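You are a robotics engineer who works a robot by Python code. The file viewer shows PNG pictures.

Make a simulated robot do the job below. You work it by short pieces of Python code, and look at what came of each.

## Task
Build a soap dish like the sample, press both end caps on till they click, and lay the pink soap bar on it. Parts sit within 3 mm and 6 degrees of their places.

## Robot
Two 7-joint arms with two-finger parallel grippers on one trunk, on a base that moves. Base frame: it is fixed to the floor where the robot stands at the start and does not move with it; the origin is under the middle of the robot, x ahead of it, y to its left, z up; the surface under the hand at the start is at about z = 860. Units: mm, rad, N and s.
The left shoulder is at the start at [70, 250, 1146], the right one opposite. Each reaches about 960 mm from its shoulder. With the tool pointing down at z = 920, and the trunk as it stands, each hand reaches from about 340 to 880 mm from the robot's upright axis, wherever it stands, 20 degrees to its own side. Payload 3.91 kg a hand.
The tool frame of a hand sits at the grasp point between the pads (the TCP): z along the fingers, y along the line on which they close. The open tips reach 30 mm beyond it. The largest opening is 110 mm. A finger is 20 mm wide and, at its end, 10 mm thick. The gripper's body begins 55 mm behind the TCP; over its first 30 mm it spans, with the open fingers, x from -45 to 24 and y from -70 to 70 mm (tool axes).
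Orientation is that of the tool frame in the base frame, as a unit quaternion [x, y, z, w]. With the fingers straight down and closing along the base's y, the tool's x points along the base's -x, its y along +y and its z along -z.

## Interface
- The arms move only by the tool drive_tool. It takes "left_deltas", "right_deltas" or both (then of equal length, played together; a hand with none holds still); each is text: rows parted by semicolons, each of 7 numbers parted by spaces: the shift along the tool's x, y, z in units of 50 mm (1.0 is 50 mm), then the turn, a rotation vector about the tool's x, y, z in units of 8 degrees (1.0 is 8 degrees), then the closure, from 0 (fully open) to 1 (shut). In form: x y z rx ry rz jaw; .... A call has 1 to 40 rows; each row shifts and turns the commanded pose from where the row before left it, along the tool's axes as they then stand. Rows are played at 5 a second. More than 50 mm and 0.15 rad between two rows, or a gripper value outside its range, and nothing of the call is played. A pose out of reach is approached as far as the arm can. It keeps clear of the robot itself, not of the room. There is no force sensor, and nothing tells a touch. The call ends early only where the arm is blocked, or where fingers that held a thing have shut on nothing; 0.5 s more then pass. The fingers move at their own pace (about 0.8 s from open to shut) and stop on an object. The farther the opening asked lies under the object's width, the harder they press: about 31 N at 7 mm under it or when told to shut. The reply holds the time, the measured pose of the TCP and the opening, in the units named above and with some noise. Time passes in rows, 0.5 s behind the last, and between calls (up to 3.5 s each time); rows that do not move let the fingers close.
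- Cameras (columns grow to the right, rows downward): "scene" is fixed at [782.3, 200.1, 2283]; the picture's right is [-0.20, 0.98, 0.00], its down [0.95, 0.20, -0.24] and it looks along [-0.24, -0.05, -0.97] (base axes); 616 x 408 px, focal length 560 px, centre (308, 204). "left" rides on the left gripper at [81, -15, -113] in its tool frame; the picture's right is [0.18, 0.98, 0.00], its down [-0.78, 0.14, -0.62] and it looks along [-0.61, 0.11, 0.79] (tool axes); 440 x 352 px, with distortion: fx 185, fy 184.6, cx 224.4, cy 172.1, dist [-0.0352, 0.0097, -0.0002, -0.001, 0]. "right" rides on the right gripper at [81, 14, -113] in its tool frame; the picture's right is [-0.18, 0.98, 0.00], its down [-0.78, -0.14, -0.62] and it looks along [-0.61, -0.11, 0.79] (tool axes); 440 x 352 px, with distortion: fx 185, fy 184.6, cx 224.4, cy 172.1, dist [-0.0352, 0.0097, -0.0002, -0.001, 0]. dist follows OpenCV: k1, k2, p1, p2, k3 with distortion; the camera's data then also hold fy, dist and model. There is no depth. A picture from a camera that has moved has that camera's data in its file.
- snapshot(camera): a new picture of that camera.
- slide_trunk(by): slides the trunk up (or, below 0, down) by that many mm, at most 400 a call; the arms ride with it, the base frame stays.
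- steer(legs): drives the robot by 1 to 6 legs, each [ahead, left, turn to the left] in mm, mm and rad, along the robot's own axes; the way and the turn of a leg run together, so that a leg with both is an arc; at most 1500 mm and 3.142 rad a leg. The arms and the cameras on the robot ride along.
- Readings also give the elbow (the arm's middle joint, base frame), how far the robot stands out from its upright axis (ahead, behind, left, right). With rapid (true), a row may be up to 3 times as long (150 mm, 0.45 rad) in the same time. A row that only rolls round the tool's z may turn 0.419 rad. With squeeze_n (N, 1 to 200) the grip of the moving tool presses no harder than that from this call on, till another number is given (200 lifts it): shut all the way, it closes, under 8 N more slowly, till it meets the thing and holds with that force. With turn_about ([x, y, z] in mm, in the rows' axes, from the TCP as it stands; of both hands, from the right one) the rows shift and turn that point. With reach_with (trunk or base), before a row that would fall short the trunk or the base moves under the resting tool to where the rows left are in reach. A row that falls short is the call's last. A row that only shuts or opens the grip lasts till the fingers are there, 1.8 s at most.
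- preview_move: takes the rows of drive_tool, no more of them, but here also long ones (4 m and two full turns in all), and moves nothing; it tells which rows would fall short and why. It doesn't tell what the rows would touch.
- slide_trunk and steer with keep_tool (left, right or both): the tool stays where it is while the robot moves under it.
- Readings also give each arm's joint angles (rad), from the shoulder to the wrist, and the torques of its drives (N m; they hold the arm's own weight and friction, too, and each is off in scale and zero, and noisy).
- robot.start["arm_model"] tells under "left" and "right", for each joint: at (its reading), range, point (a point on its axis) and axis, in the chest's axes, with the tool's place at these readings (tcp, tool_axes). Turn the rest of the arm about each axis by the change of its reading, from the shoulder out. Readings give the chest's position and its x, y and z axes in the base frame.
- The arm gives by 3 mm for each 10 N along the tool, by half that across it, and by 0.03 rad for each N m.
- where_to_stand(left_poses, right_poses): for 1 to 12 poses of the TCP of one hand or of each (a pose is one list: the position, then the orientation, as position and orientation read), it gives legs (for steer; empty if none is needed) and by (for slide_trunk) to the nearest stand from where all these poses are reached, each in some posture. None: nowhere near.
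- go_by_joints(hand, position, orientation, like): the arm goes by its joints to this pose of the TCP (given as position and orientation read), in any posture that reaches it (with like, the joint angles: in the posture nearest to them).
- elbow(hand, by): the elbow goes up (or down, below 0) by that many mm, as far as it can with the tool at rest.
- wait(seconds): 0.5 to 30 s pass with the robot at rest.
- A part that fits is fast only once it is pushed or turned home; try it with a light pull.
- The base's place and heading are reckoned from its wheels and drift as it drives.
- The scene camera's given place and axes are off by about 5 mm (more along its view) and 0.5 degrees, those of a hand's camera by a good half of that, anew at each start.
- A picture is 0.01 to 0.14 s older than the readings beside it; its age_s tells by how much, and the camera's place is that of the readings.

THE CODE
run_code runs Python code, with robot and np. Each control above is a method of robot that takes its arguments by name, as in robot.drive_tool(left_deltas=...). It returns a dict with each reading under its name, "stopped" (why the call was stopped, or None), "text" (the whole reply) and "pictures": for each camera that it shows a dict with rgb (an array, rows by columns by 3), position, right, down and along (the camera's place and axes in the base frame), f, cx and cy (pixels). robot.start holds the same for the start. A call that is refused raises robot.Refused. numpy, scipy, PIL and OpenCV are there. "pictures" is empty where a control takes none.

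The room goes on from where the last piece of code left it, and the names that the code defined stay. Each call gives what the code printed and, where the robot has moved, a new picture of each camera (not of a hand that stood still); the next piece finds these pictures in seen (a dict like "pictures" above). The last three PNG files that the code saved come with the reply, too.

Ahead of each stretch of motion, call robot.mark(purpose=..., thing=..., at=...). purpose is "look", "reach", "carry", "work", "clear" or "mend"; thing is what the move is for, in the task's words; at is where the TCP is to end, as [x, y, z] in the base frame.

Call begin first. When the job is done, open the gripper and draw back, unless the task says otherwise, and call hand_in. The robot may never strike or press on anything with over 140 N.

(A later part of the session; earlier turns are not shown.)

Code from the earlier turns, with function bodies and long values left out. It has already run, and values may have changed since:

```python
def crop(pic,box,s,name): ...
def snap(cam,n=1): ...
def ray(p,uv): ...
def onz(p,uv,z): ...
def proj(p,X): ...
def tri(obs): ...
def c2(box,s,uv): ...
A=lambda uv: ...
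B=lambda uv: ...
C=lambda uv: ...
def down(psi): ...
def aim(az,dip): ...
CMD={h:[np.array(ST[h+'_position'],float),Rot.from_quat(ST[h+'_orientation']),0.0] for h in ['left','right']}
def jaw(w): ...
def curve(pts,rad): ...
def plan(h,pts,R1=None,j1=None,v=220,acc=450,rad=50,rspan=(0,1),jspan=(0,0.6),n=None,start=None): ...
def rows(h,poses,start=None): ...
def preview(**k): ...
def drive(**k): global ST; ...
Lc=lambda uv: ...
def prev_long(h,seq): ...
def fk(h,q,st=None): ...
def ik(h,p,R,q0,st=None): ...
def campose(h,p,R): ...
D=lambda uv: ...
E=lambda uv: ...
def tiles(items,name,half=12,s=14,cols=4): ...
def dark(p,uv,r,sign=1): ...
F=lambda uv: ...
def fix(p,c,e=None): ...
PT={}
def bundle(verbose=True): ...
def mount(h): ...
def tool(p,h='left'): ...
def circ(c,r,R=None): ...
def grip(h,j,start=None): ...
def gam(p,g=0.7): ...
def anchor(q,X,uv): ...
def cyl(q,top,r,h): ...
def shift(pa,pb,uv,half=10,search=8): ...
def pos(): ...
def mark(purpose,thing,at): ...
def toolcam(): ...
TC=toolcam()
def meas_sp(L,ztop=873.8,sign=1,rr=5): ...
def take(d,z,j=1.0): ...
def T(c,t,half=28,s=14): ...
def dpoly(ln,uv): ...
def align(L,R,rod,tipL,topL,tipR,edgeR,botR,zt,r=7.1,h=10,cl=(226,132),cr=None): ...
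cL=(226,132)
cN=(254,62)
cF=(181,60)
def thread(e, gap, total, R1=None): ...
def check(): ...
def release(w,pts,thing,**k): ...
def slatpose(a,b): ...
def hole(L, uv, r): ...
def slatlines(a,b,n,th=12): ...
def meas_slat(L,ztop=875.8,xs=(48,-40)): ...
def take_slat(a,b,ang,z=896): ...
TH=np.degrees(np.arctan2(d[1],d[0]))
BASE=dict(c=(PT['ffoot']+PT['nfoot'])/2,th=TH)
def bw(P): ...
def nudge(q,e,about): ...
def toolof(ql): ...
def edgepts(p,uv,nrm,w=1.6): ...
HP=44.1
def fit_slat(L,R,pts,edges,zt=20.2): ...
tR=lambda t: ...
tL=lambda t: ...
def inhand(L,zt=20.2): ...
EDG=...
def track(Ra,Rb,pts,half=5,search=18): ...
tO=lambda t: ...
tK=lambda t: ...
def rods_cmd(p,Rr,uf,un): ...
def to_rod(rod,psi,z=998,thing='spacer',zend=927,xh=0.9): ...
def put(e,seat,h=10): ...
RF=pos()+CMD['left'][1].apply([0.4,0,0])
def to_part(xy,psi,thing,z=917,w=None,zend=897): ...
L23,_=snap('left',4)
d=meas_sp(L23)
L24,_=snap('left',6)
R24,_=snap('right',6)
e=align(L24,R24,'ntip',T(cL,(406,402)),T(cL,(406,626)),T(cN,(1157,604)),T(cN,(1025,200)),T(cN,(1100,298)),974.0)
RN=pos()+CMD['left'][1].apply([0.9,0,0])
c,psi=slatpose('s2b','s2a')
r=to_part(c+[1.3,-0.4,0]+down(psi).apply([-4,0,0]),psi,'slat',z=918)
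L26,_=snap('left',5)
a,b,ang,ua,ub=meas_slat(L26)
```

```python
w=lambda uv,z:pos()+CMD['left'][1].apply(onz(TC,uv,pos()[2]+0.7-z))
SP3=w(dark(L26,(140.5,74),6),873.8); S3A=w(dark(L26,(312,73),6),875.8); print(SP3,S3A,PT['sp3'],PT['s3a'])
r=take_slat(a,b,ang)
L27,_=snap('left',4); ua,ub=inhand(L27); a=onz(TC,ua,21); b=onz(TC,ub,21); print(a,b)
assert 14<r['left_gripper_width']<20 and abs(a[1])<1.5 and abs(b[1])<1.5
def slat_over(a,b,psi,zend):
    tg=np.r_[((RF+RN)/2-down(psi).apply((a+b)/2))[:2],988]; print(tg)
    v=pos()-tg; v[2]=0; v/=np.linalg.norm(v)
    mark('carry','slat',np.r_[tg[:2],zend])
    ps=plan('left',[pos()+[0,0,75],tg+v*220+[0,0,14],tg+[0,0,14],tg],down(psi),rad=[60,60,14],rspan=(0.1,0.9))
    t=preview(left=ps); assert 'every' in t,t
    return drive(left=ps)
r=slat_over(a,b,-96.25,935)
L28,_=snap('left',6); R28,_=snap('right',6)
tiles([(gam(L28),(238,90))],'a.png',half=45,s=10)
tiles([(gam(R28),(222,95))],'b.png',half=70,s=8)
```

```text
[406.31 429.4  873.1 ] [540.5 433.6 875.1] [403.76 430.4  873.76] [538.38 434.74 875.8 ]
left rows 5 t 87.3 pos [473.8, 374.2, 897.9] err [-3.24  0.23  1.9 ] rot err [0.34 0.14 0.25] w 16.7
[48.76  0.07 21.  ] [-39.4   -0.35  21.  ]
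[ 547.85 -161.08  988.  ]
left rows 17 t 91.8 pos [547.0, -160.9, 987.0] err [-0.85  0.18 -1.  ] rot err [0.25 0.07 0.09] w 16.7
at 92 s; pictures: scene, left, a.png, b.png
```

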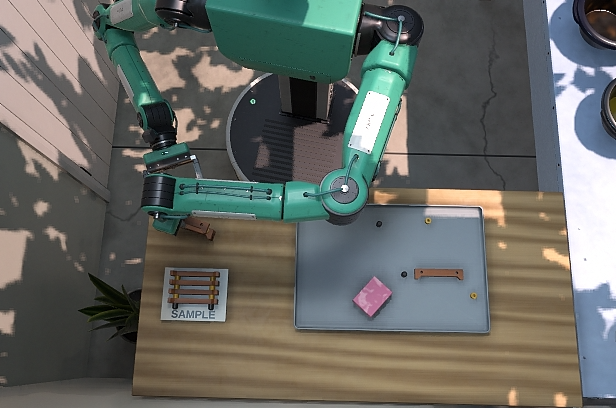

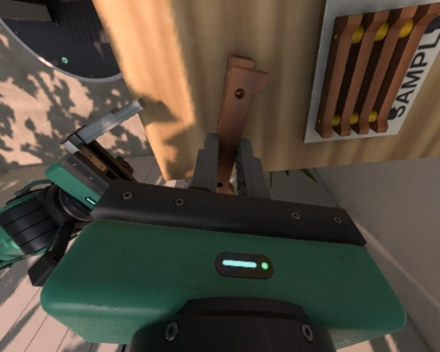

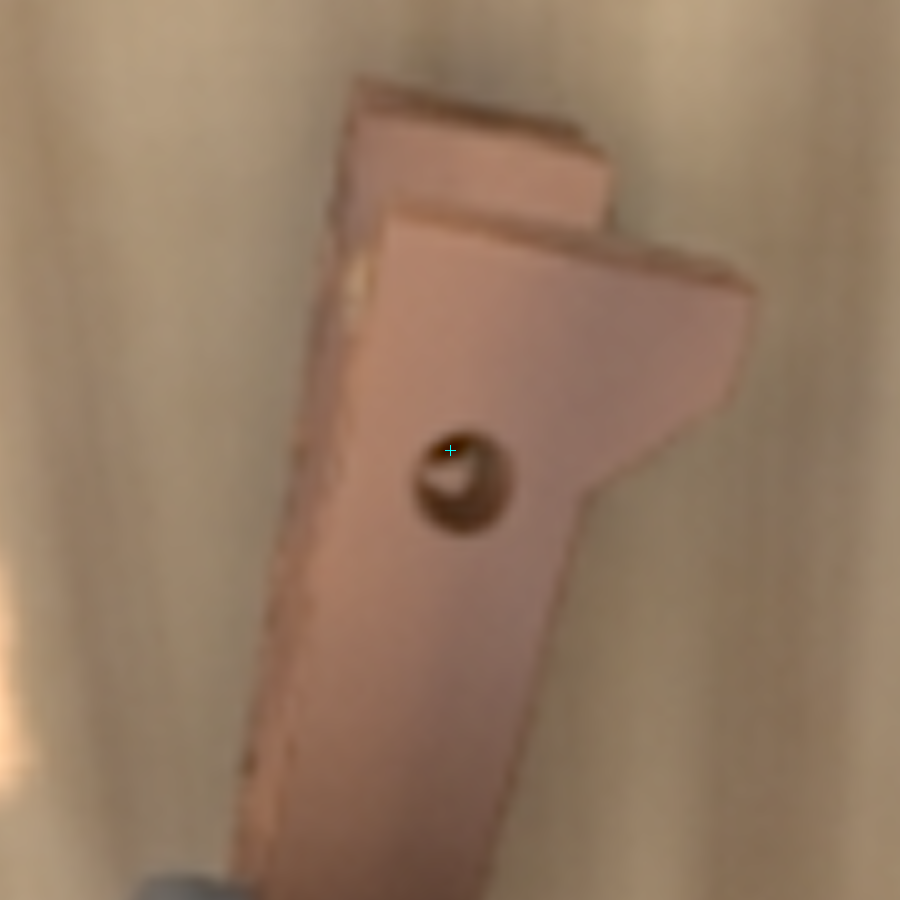

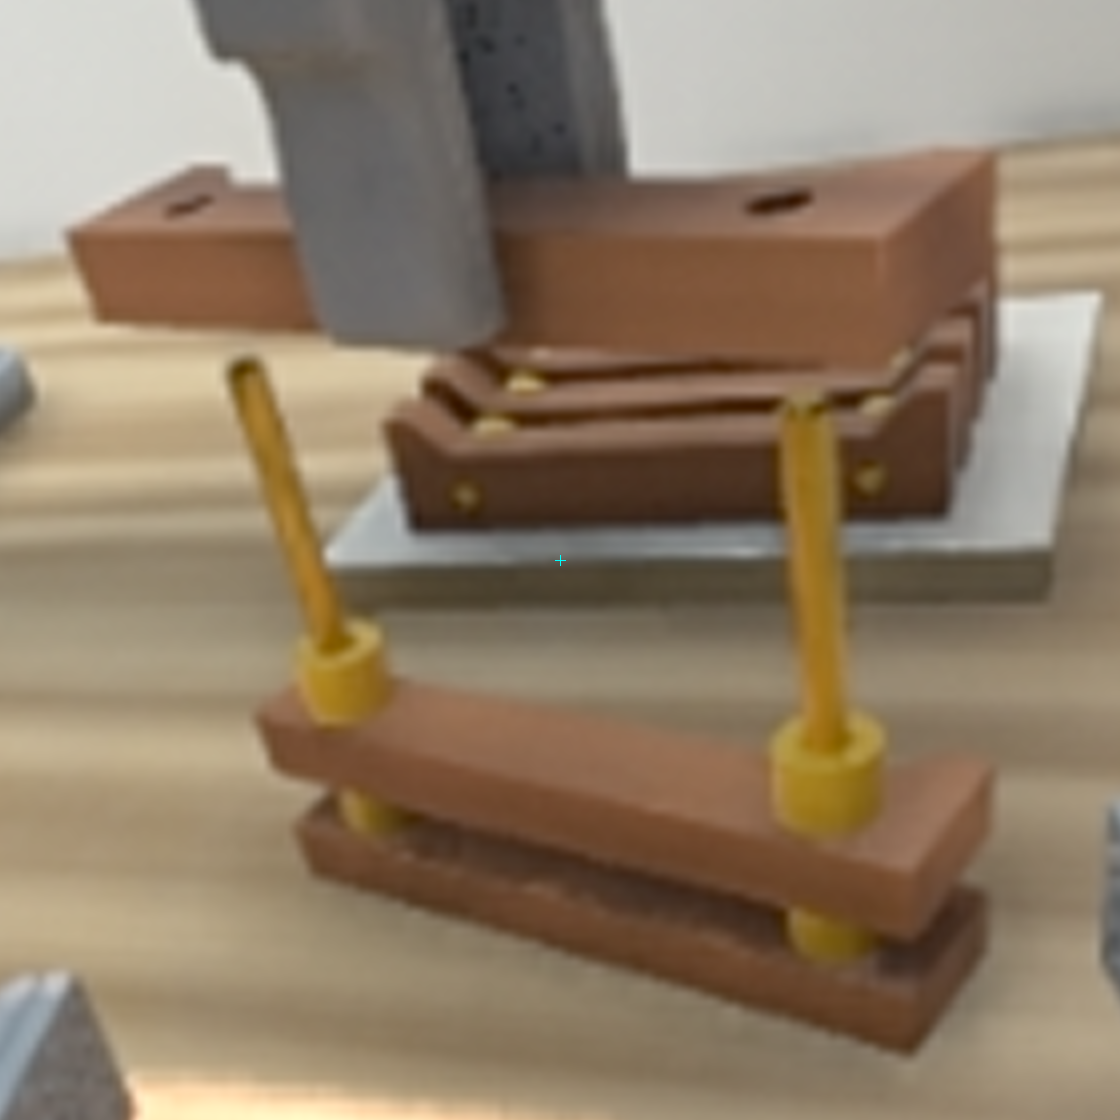

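```python
tM=lambda t:T((238,90),t,45,10)
BASE['c']=BASE['c']+[-3,-0.6,0]; BASE['th']=TH-0.3
ua,ub=inhand(L28); print(ua,tM((464,482)))
pts=[('L','h',[HP,0,0],ua,.3),('L','h',[-HP,0,0],ub,.3),
 ('R','h',[HP,0,0],tR((188,206)),.5),('R','h',[-HP,0,0],tR((779,203)),.5),('R','h',[60,-9,0],tR((67,235)),.7),('R','h',[-60,-9,0],tR((882,242)),.7),
 ('R','b',[HP,0,74.2],tR((247,376)),.4),('R','b',[-HP,0,74.2],tR((806,419)),.4),('R','b',[60,-9,0],tR((294,827)),.7),('R','b',[-60,-9,0],tR((915,1001)),.7),
 ('R','b',[60,-9,22],tR((254,718)),1),('R','b',[-60,-9,22],tR((917,875)),1),
 ('L','b',[60,-9,-12],tM((357,78)),.6),('L','b',[60,17.2,22],tM((611,158)),1)]
e,Rz=fit_slat(L28,R28,pts,[x for x in EDG if x[2]!=[-22,-9,-12] and x[2]!=[50,-9,0]],zt=21)
```

```text
[239.8   93.66] [239.4  93.2]
x [ 1.14  1.15 -0.58 -0.02 -0.06  0.12  0.13  1.53 -0.08  0.01  0.04  0.03  0.18 -0.38  0.73 -0.01  0.02 -0.23]
pts [[-1.2, -0.1], [0.0, 0.0], [0.2, 0.0], [0.2, 0.2], [-0.5, -0.5], [0.1, -0.4], [0.2, 0.1], [-0.1, 0.0], [-0.2, -0.4], [-0.4, -0.4], [-0.4, -0.2], [-0.9, -0.5], [-1.0, -0.3], [-0.2, 0.4]]
edges [('L', 'b', -0.06), ('L', 'b', 0.12), ('L', 'h', -0.0), ('L', 'h', -0.43), ('R', 'h', -0.09), ('R', 'h', 0.01), ('R', 'h', -0.0), ('R', 'b', 0.12), ('R', 'b', -0.17), ('R', 'b', -0.04)]
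hole-tip far [0.62 1.21 9.42] near [0.27 1.25 9.38]
turn 0.2280756244178832 e [0.43 1.23 9.4 ]
at 92 s; pictures: a.png
```

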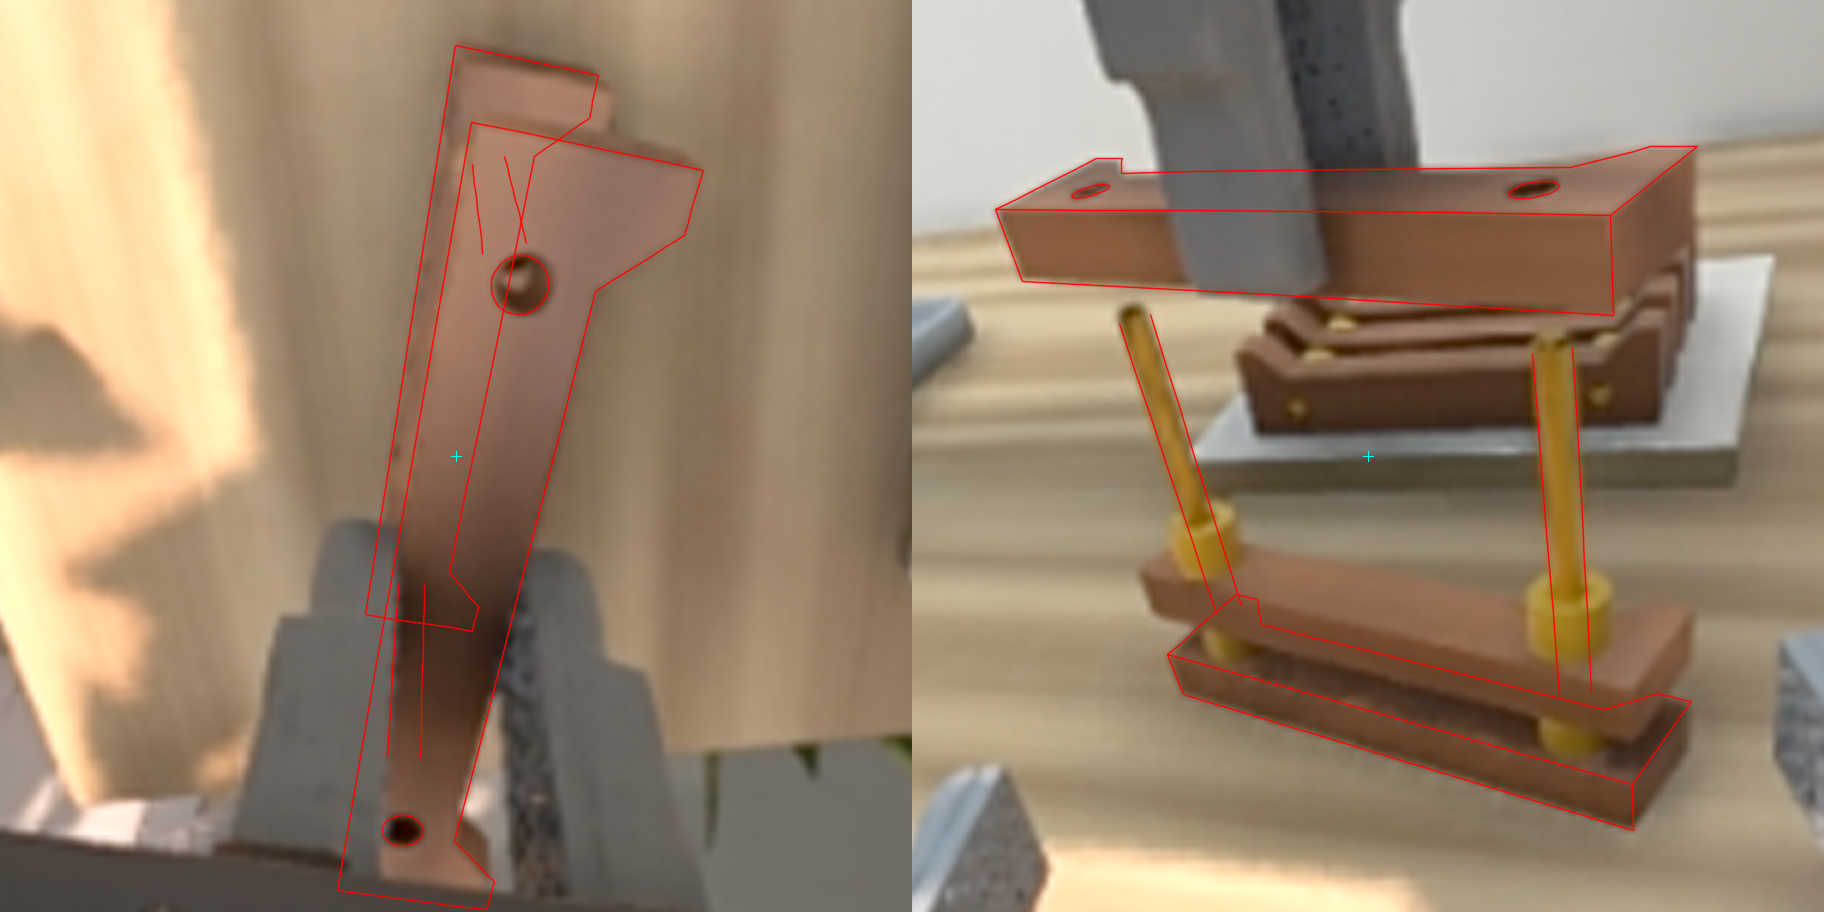

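```python
r=drive(left=thread([0,1.2],6.4,50.8,Rz*CMD['left'][1]))
L29,R29=check(); SLATCMD=(pos(),CMD['left'][1]); print(pos())
```

```text
left rows 12 t 94.5 pos [547.7, -160.5, 936.6] err [-0.15  1.78 -0.6 ] rot err [ 0.25  0.07 -0.14] w 16.7
[ 547.85 -162.28  937.2 ]
at 95 s; pictures: scene, left, a.png
```

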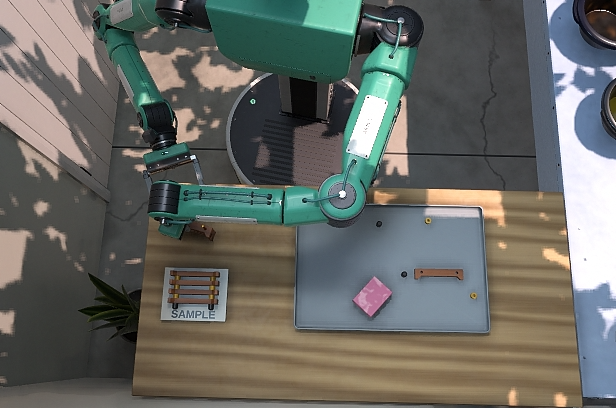

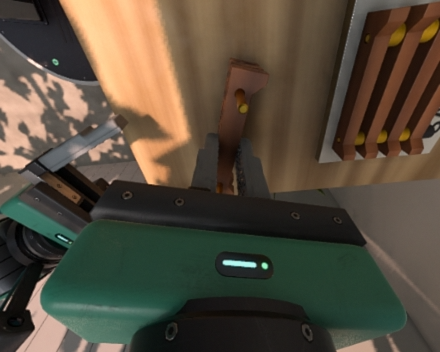

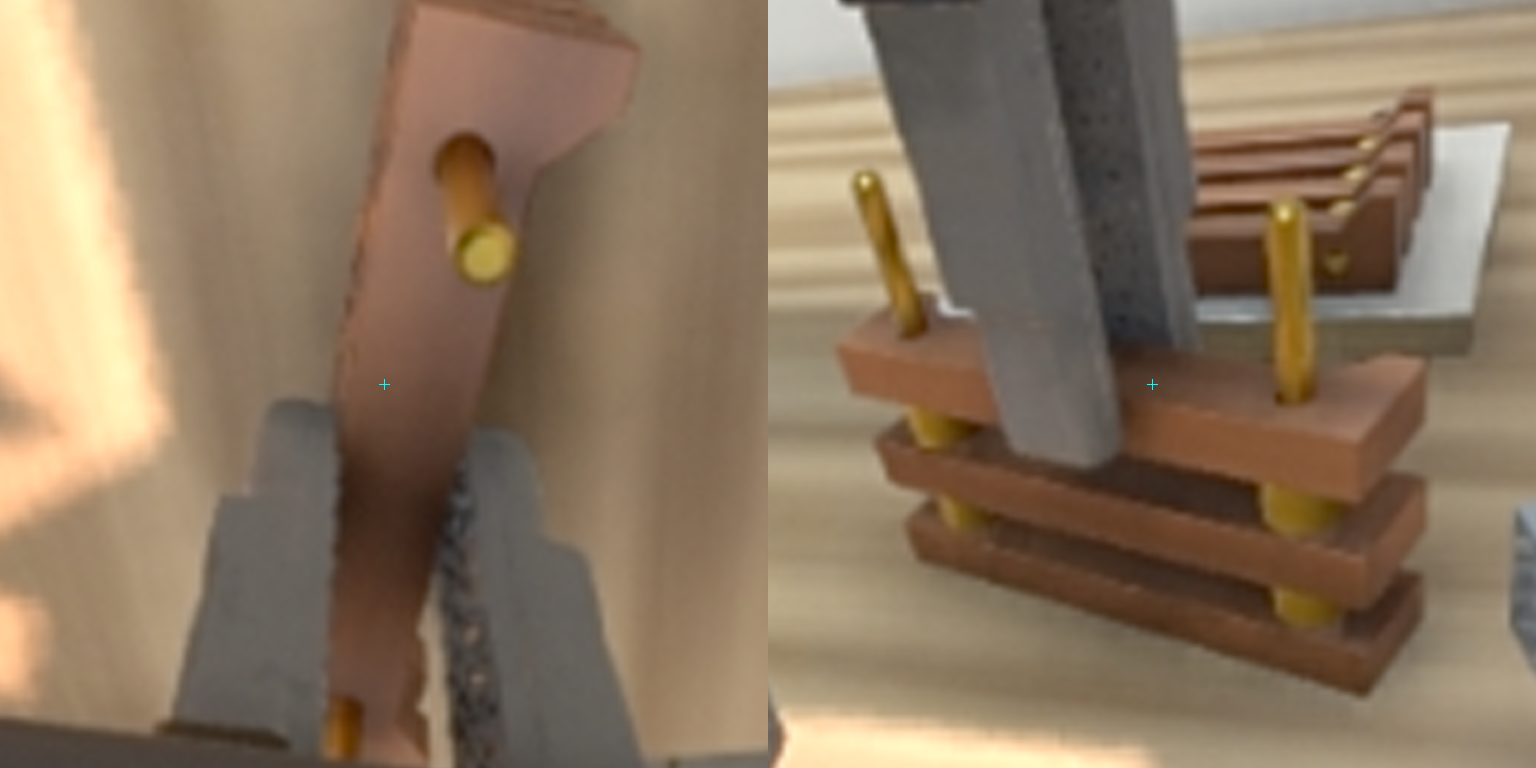

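```python
r=release(30,[np.r_[pos()[:2],990]],'slat')
r=to_part(SP3,-96,'spacer')
L30,_=snap('left',4); d=meas_sp(L30,ztop=873.1)
```

```text
left rows 5 t 96.2 pos [547.1, -162.3, 989.9] err [-0.75 -0.02 -0.1 ] rot err [ 0.33  0.14 -0.3 ] w 29.5
left rows 17 t 100.7 pos [404.4, 429.8, 919.8] err [-1.91  0.4   2.8 ] rot err [ 0.17  0.15 -0.32] w 29.5
uv [226.72 137.07] tool [ 1.65 -0.12 43.9 ] world shift [0.05 1.65 0.  ]
at 101 s; pictures: scene, left, a.png
```

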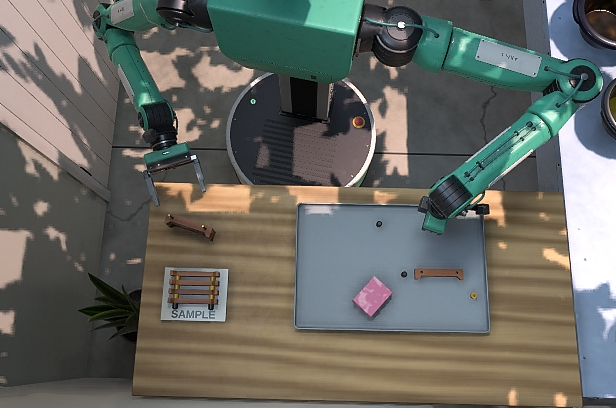

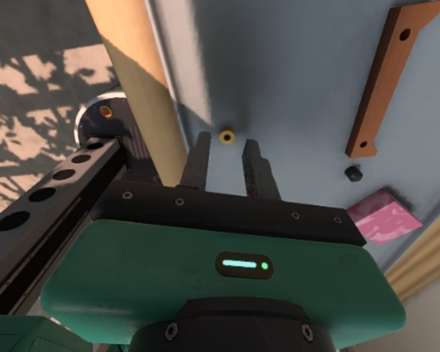

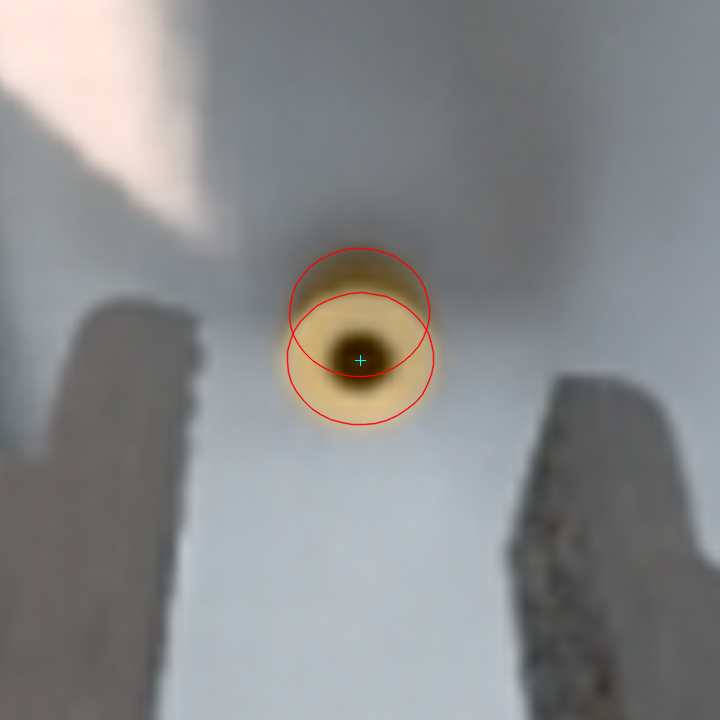

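```python
r=take(d-[0,0.4,0],895.6)
L31,_=snap('left',4); d=meas_sp(L31,ztop=872.4)
assert 10<r['left_gripper_width']<16
r=to_rod(RF+[0,-0.6,0],-96,zend=949)
L32,_=snap('left',6); R32,_=snap('right',6)
tiles([(gam(L32),cL),(gam(R32),cF)],'a.png',half=28,s=14)
```

```text
left rows 5 t 102.4 pos [403.6, 429.6, 896.4] err [-2.66 -0.16  0.8 ] rot err [ 0.02  0.32 -0.32] w 13.1
uv [227.46 148.76] tool [ 1.16  0.45 23.2 ] world shift [0.56 1.1  0.  ]
every row is in reach
left rows 17 t 106.8 pos [551.9, -113.4, 998.8] err [-1.16  0.23  0.8 ] rot err [ 0.25  0.07 -0.16] w 13.1
at 107 s; pictures: scene, left, a.png
```

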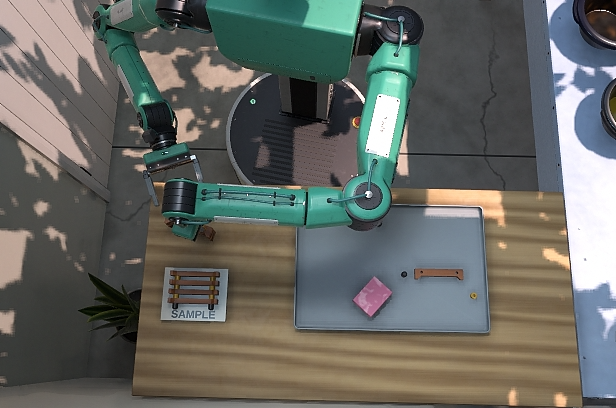

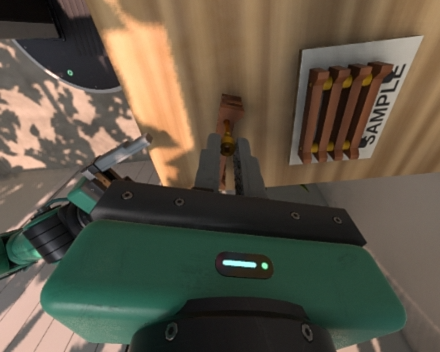

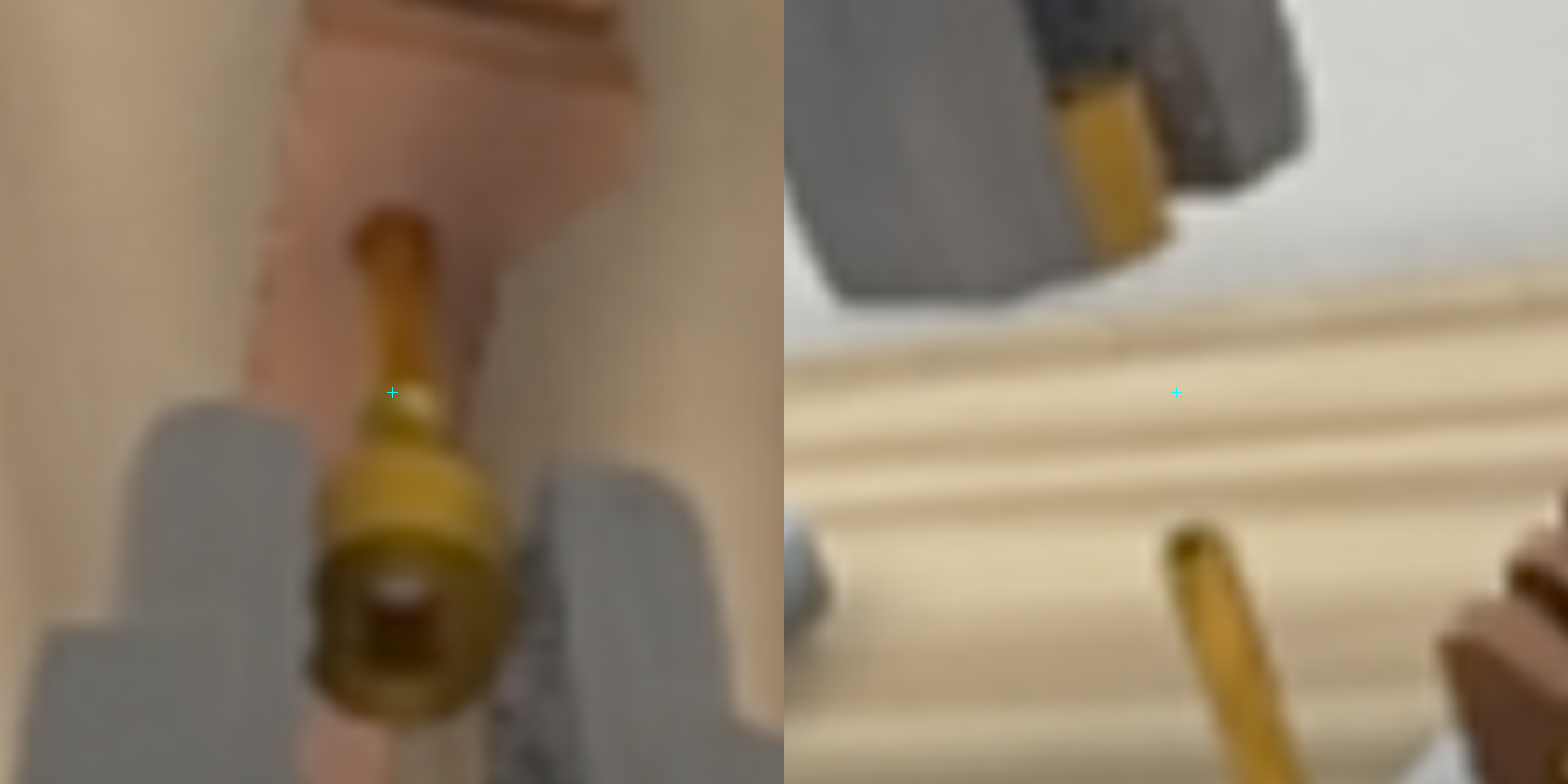

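```python
e=align(L32,R32,'ftip',T(cL,(406,420)),T(cL,(405,625)),T(cF,(1203,556)),T(cF,(1157,170)),T(cF,(1125,262)),975.2)
L33,R33=put(e,913.2)
```

```text
left only [-0.46  1.81 31.8 ]
both [-0.45  1.82 32.02] res [ 0.08  0.2  -0.22 -0.22  0.22] top z 975.41604877074
left rows 11 t 109.3 pos [550.9, -114.8, 947.0] err [-2.61  0.65  0.02] rot err [ 0.25  0.07 -0.16] w 13.1
[ 553.51 -115.45  946.98]
at 109 s; pictures: scene, left, b.png, a.png
```

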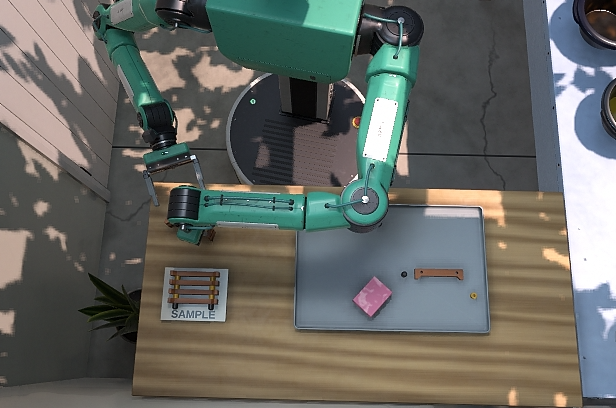

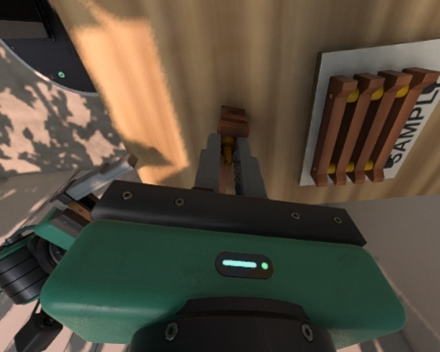

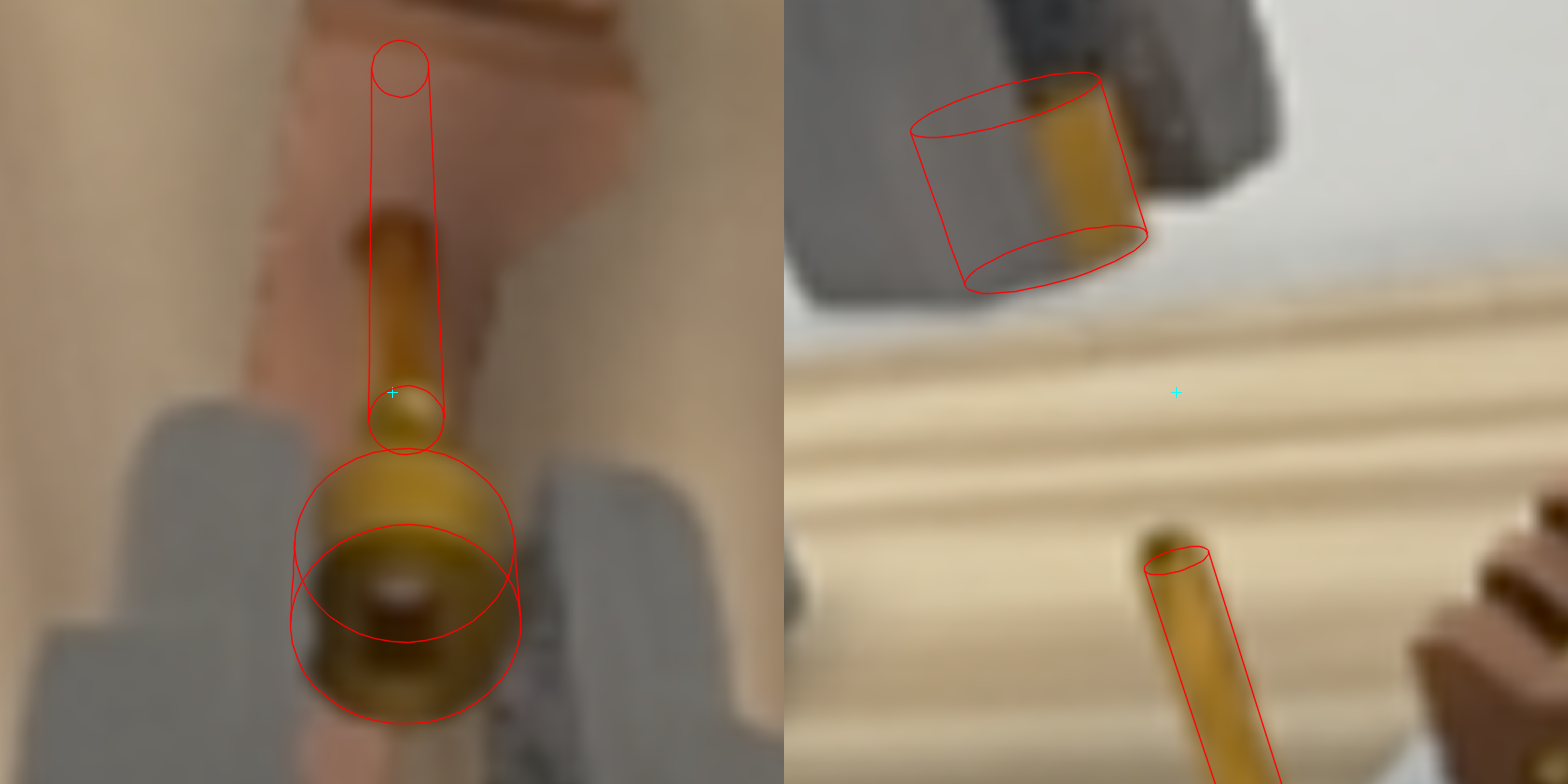

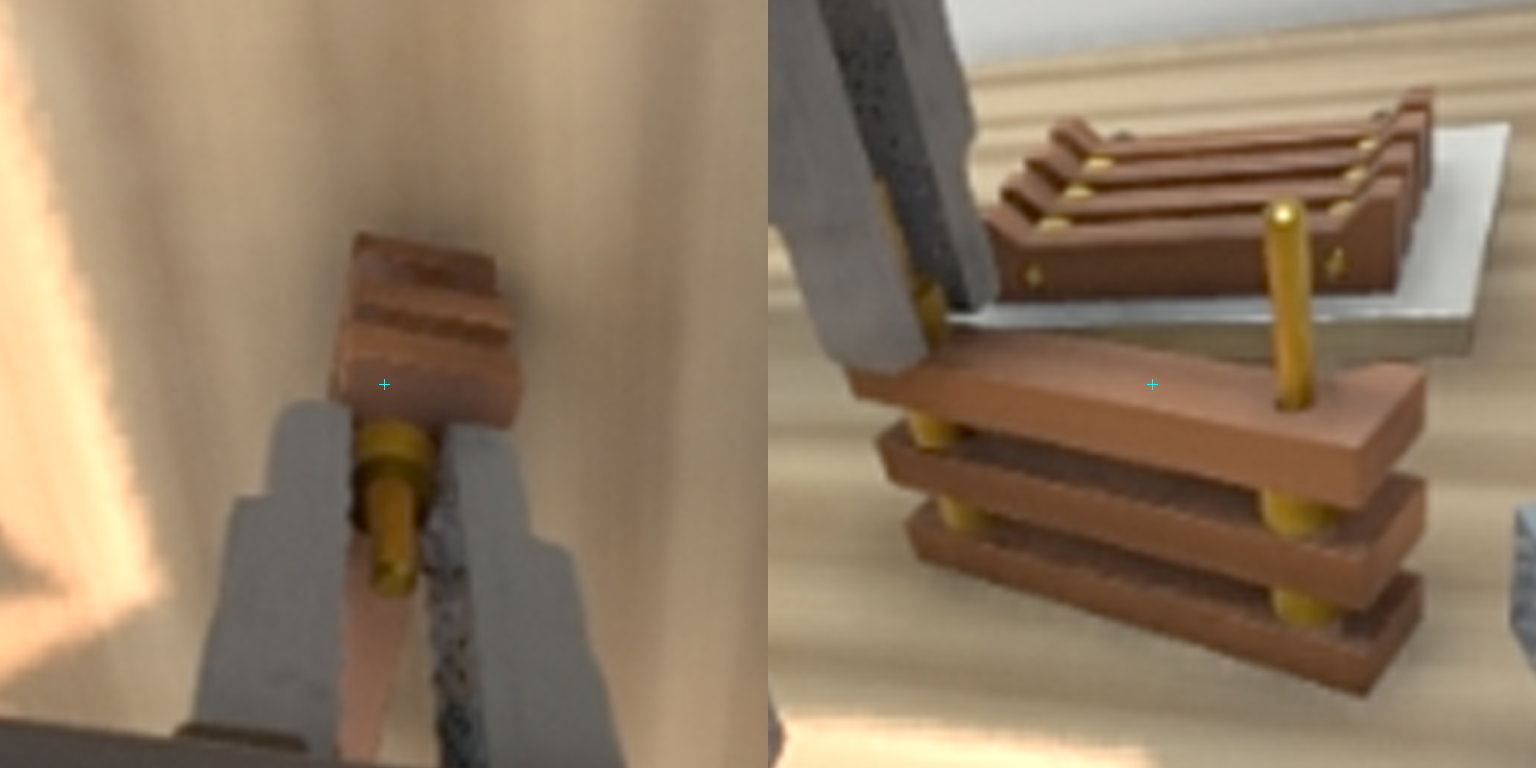

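```python
RF=pos()+CMD['left'][1].apply([1.1,0,0])
r=release(28,[np.r_[pos()[:2],966],np.r_[pos()[:2]+[2,20],988]],'spacer',rad=20)
r=to_part(PT['sp4']+[2.2,-1.2,0],-60,'spacer')
L34,_=snap('left',4); d=meas_sp(L34,ztop=872.8)
```

```text
left rows 5 t 111.0 pos [553.4, -93.8, 988.8] err [-2.11  1.65  0.8 ] rot err [ 0.25  0.07 -0.16] w 28.1
left rows 18 t 115.5 pos [569.8, 570.3, 919.4] err [-1.17 -0.33  2.4 ] rot err [ 0.1  -0.06 -0.  ] w 28.1
uv [225.76 137.09] tool [ 1.3  -0.99 44.2 ] world shift [-1.51  0.64  0.  ]
at 116 s; pictures: scene, left, a.png
```

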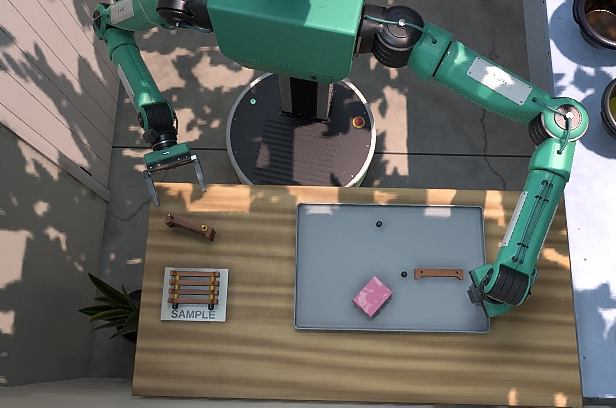

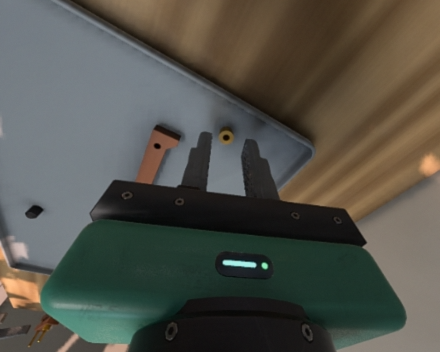

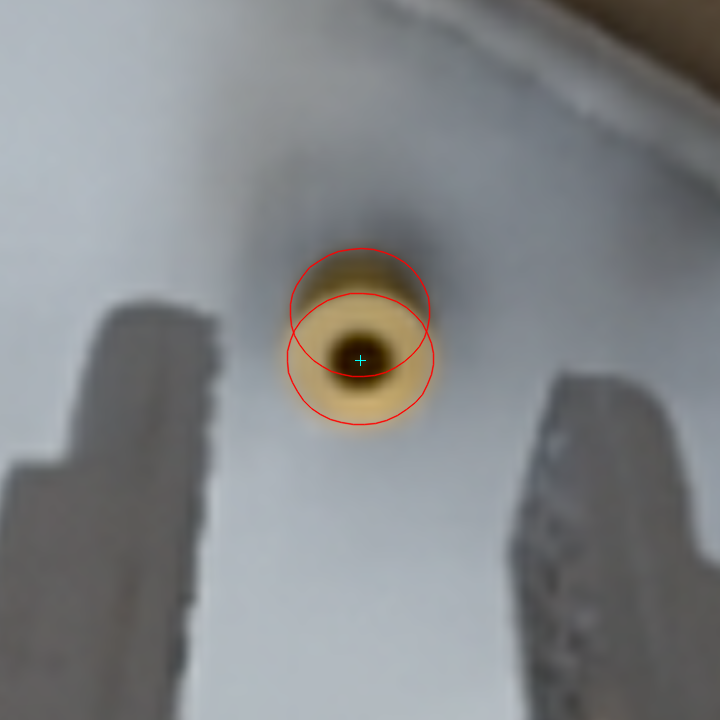

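```python
r=take(d,896)
L35,_=snap('left',4); d=meas_sp(L35,ztop=872.6)
assert 10<r['left_gripper_width']<16
r=to_rod(RN+[0,-1.5,0],-25,zend=948)
L36,_=snap('left',6); R36,_=snap('right',6)
tiles([(gam(L36),cL),(gam(R36),cN)],'a.png',half=28,s=14)
```

```text
left rows 5 t 117.1 pos [566.7, 569.9, 898.0] err [-3.21 -0.58  2.  ] rot err [-0.06 -0.1  -0.  ] w 13.2
uv [226.55 149.1 ] tool [ 0.56 -0.25 23.4 ] world shift [-0.49  0.36  0.  ]
every row is in reach
left rows 22 t 122.7 pos [540.2, -201.3, 997.2] err [-3.9   1.27 -0.8 ] rot err [ 0.3   0.29 -0.07] w 13.6
at 123 s; pictures: scene, left, a.png
```

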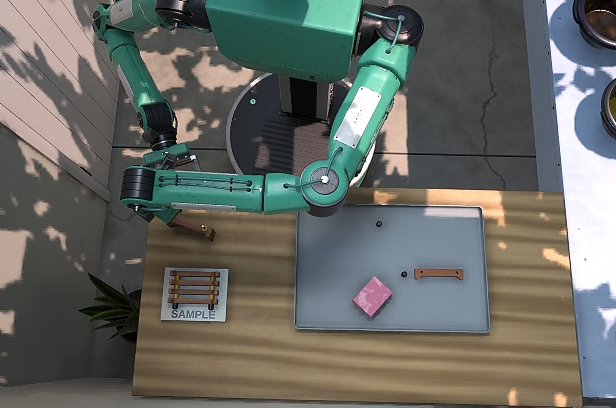

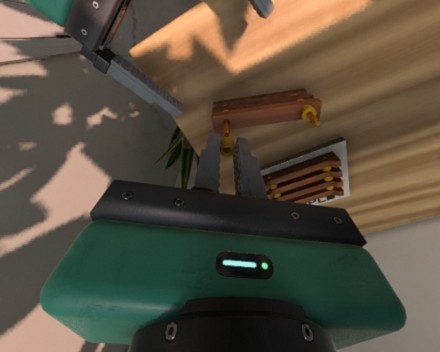

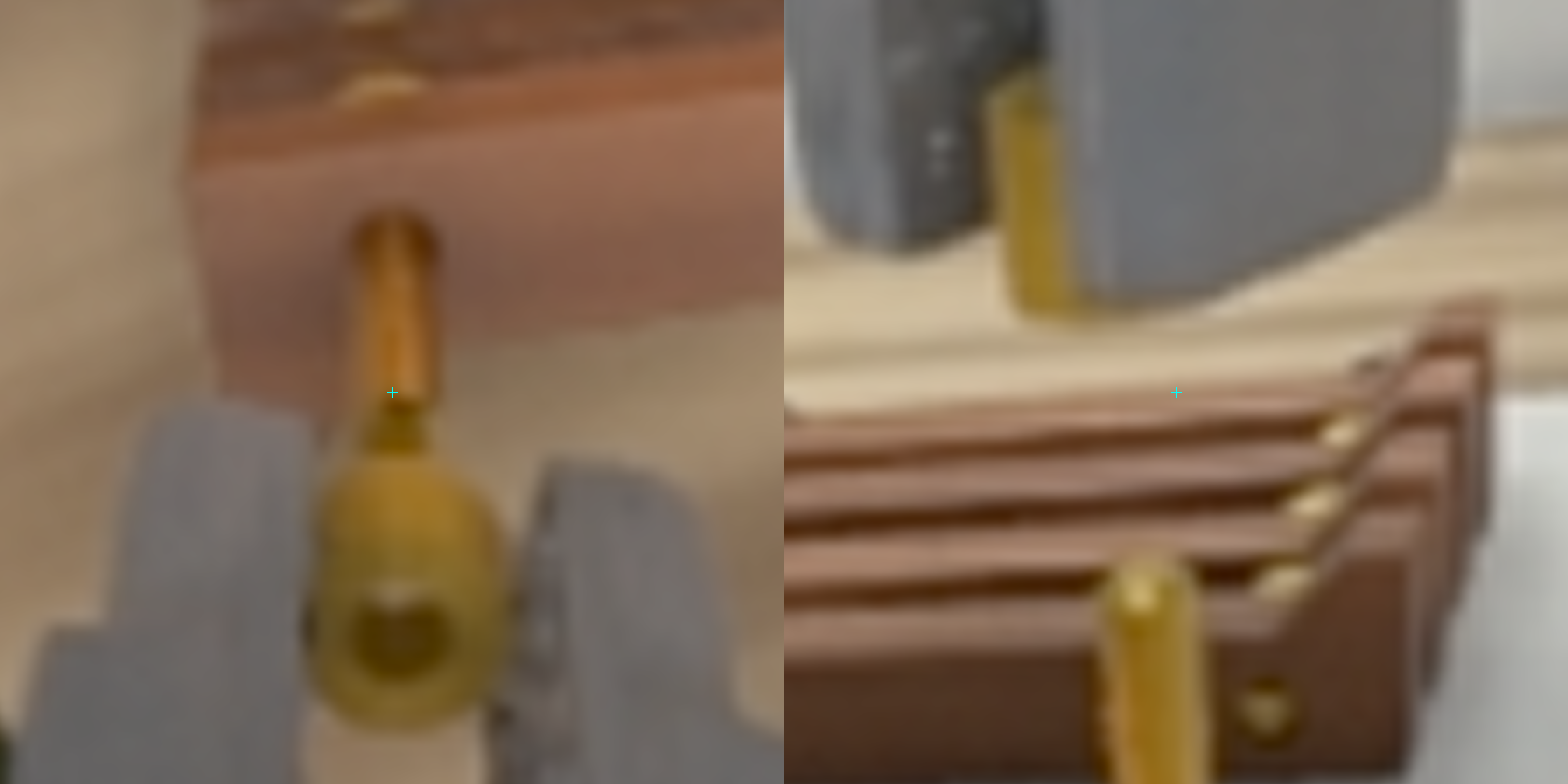

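```python
e=align(L36,R36,'ntip',T(cL,(397,425)),T(cL,(403,631)),T(cN,(1147,598)),T(cN,(999,215)),T(cN,(1072,323)),973.5)
L37,R37=put(e,913.2)
```

```text
left only [-0.51  0.2  30.18]
both [ 0.13  0.03 28.95] res [-0.09 -0.1  -0.15  0.6  -1.23] top z 972.2672637362115
left rows 11 t 125.3 pos [541.8, -202.1, 948.4] err [-2.17  0.5  -1.65] rot err [ 0.39  0.15 -0.07] w 13.6
[ 543.97 -202.6   950.05]
at 125 s; pictures: scene, left, b.png, a.png
```

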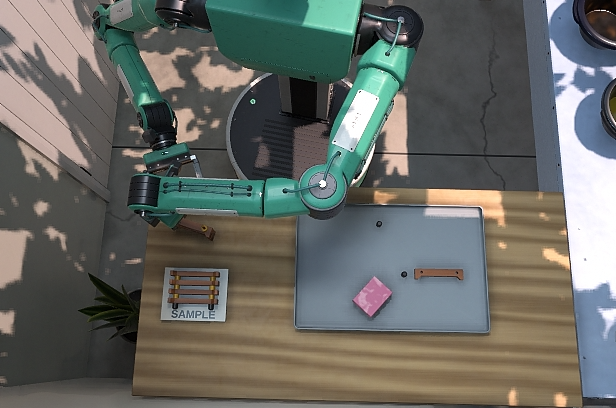

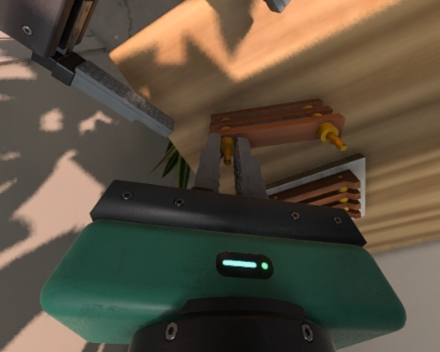

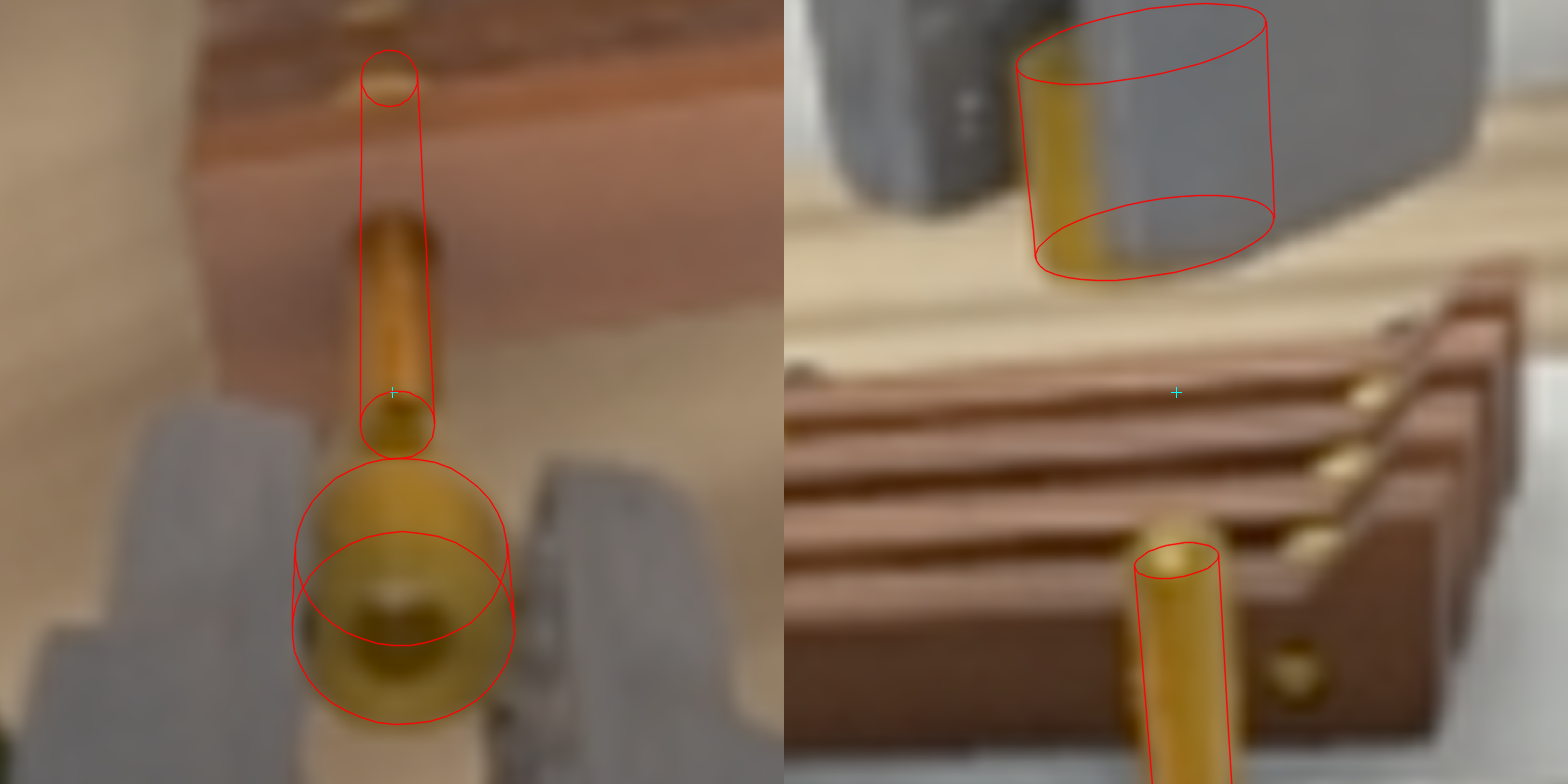

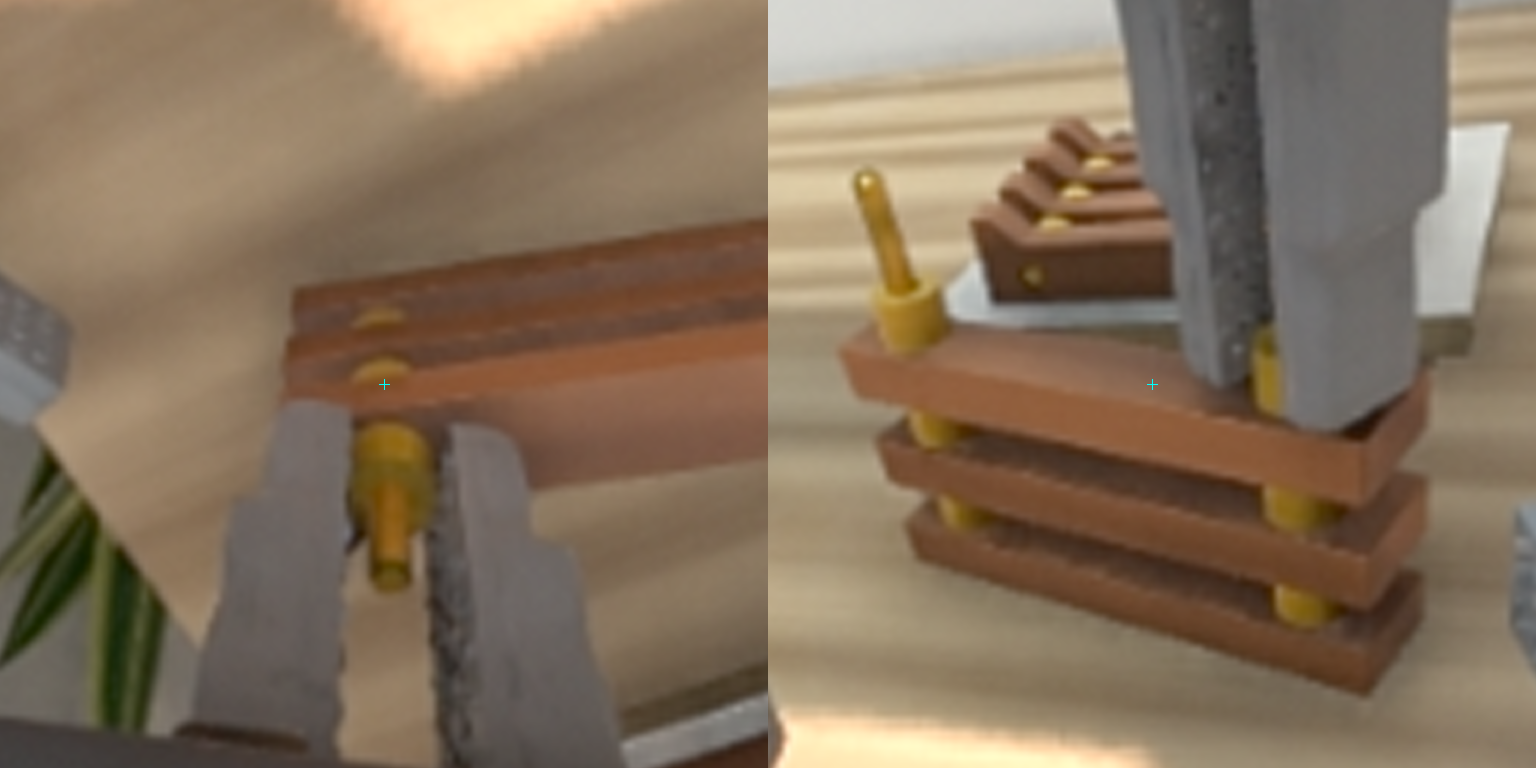

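```python
RN=pos()+CMD['left'][1].apply([0.6,0,0])
r=release(34,[np.r_[pos()[:2],990]],'spacer')
c,psi=slatpose('s3b','s3a'); print(c,psi)
r=to_part(c+[2.1,-1.1,0]+down(psi).apply([-4,0,0]),psi,'slat',z=917)
L38,_=snap('left',5); R38,_=snap('right',6)
a,b,ang,ua,ub=meas_slat(L38,ztop=874.6)
```

```text
left rows 4 t 126.9 pos [540.5, -201.0, 988.6] err [-3.47  1.6  -1.4 ] rot err [-0.09  0.14 -0.07] w 34.0
[529.97 478.07 875.79] -79.02526182815927
left rows 18 t 131.5 pos [531.7, 473.0, 917.8] err [-1.13 -0.04  0.8 ] rot err [ 0.1  -0.23  0.06] w 34.0
holes [236.29  86.65] [218.56 171.77] [47.97 -1.1  42.4 ] [-40.23  -1.19  42.4 ] pitch 88.19754334704442 ang 0.059894048099888283
at 132 s; pictures: scene, left, a.png
```

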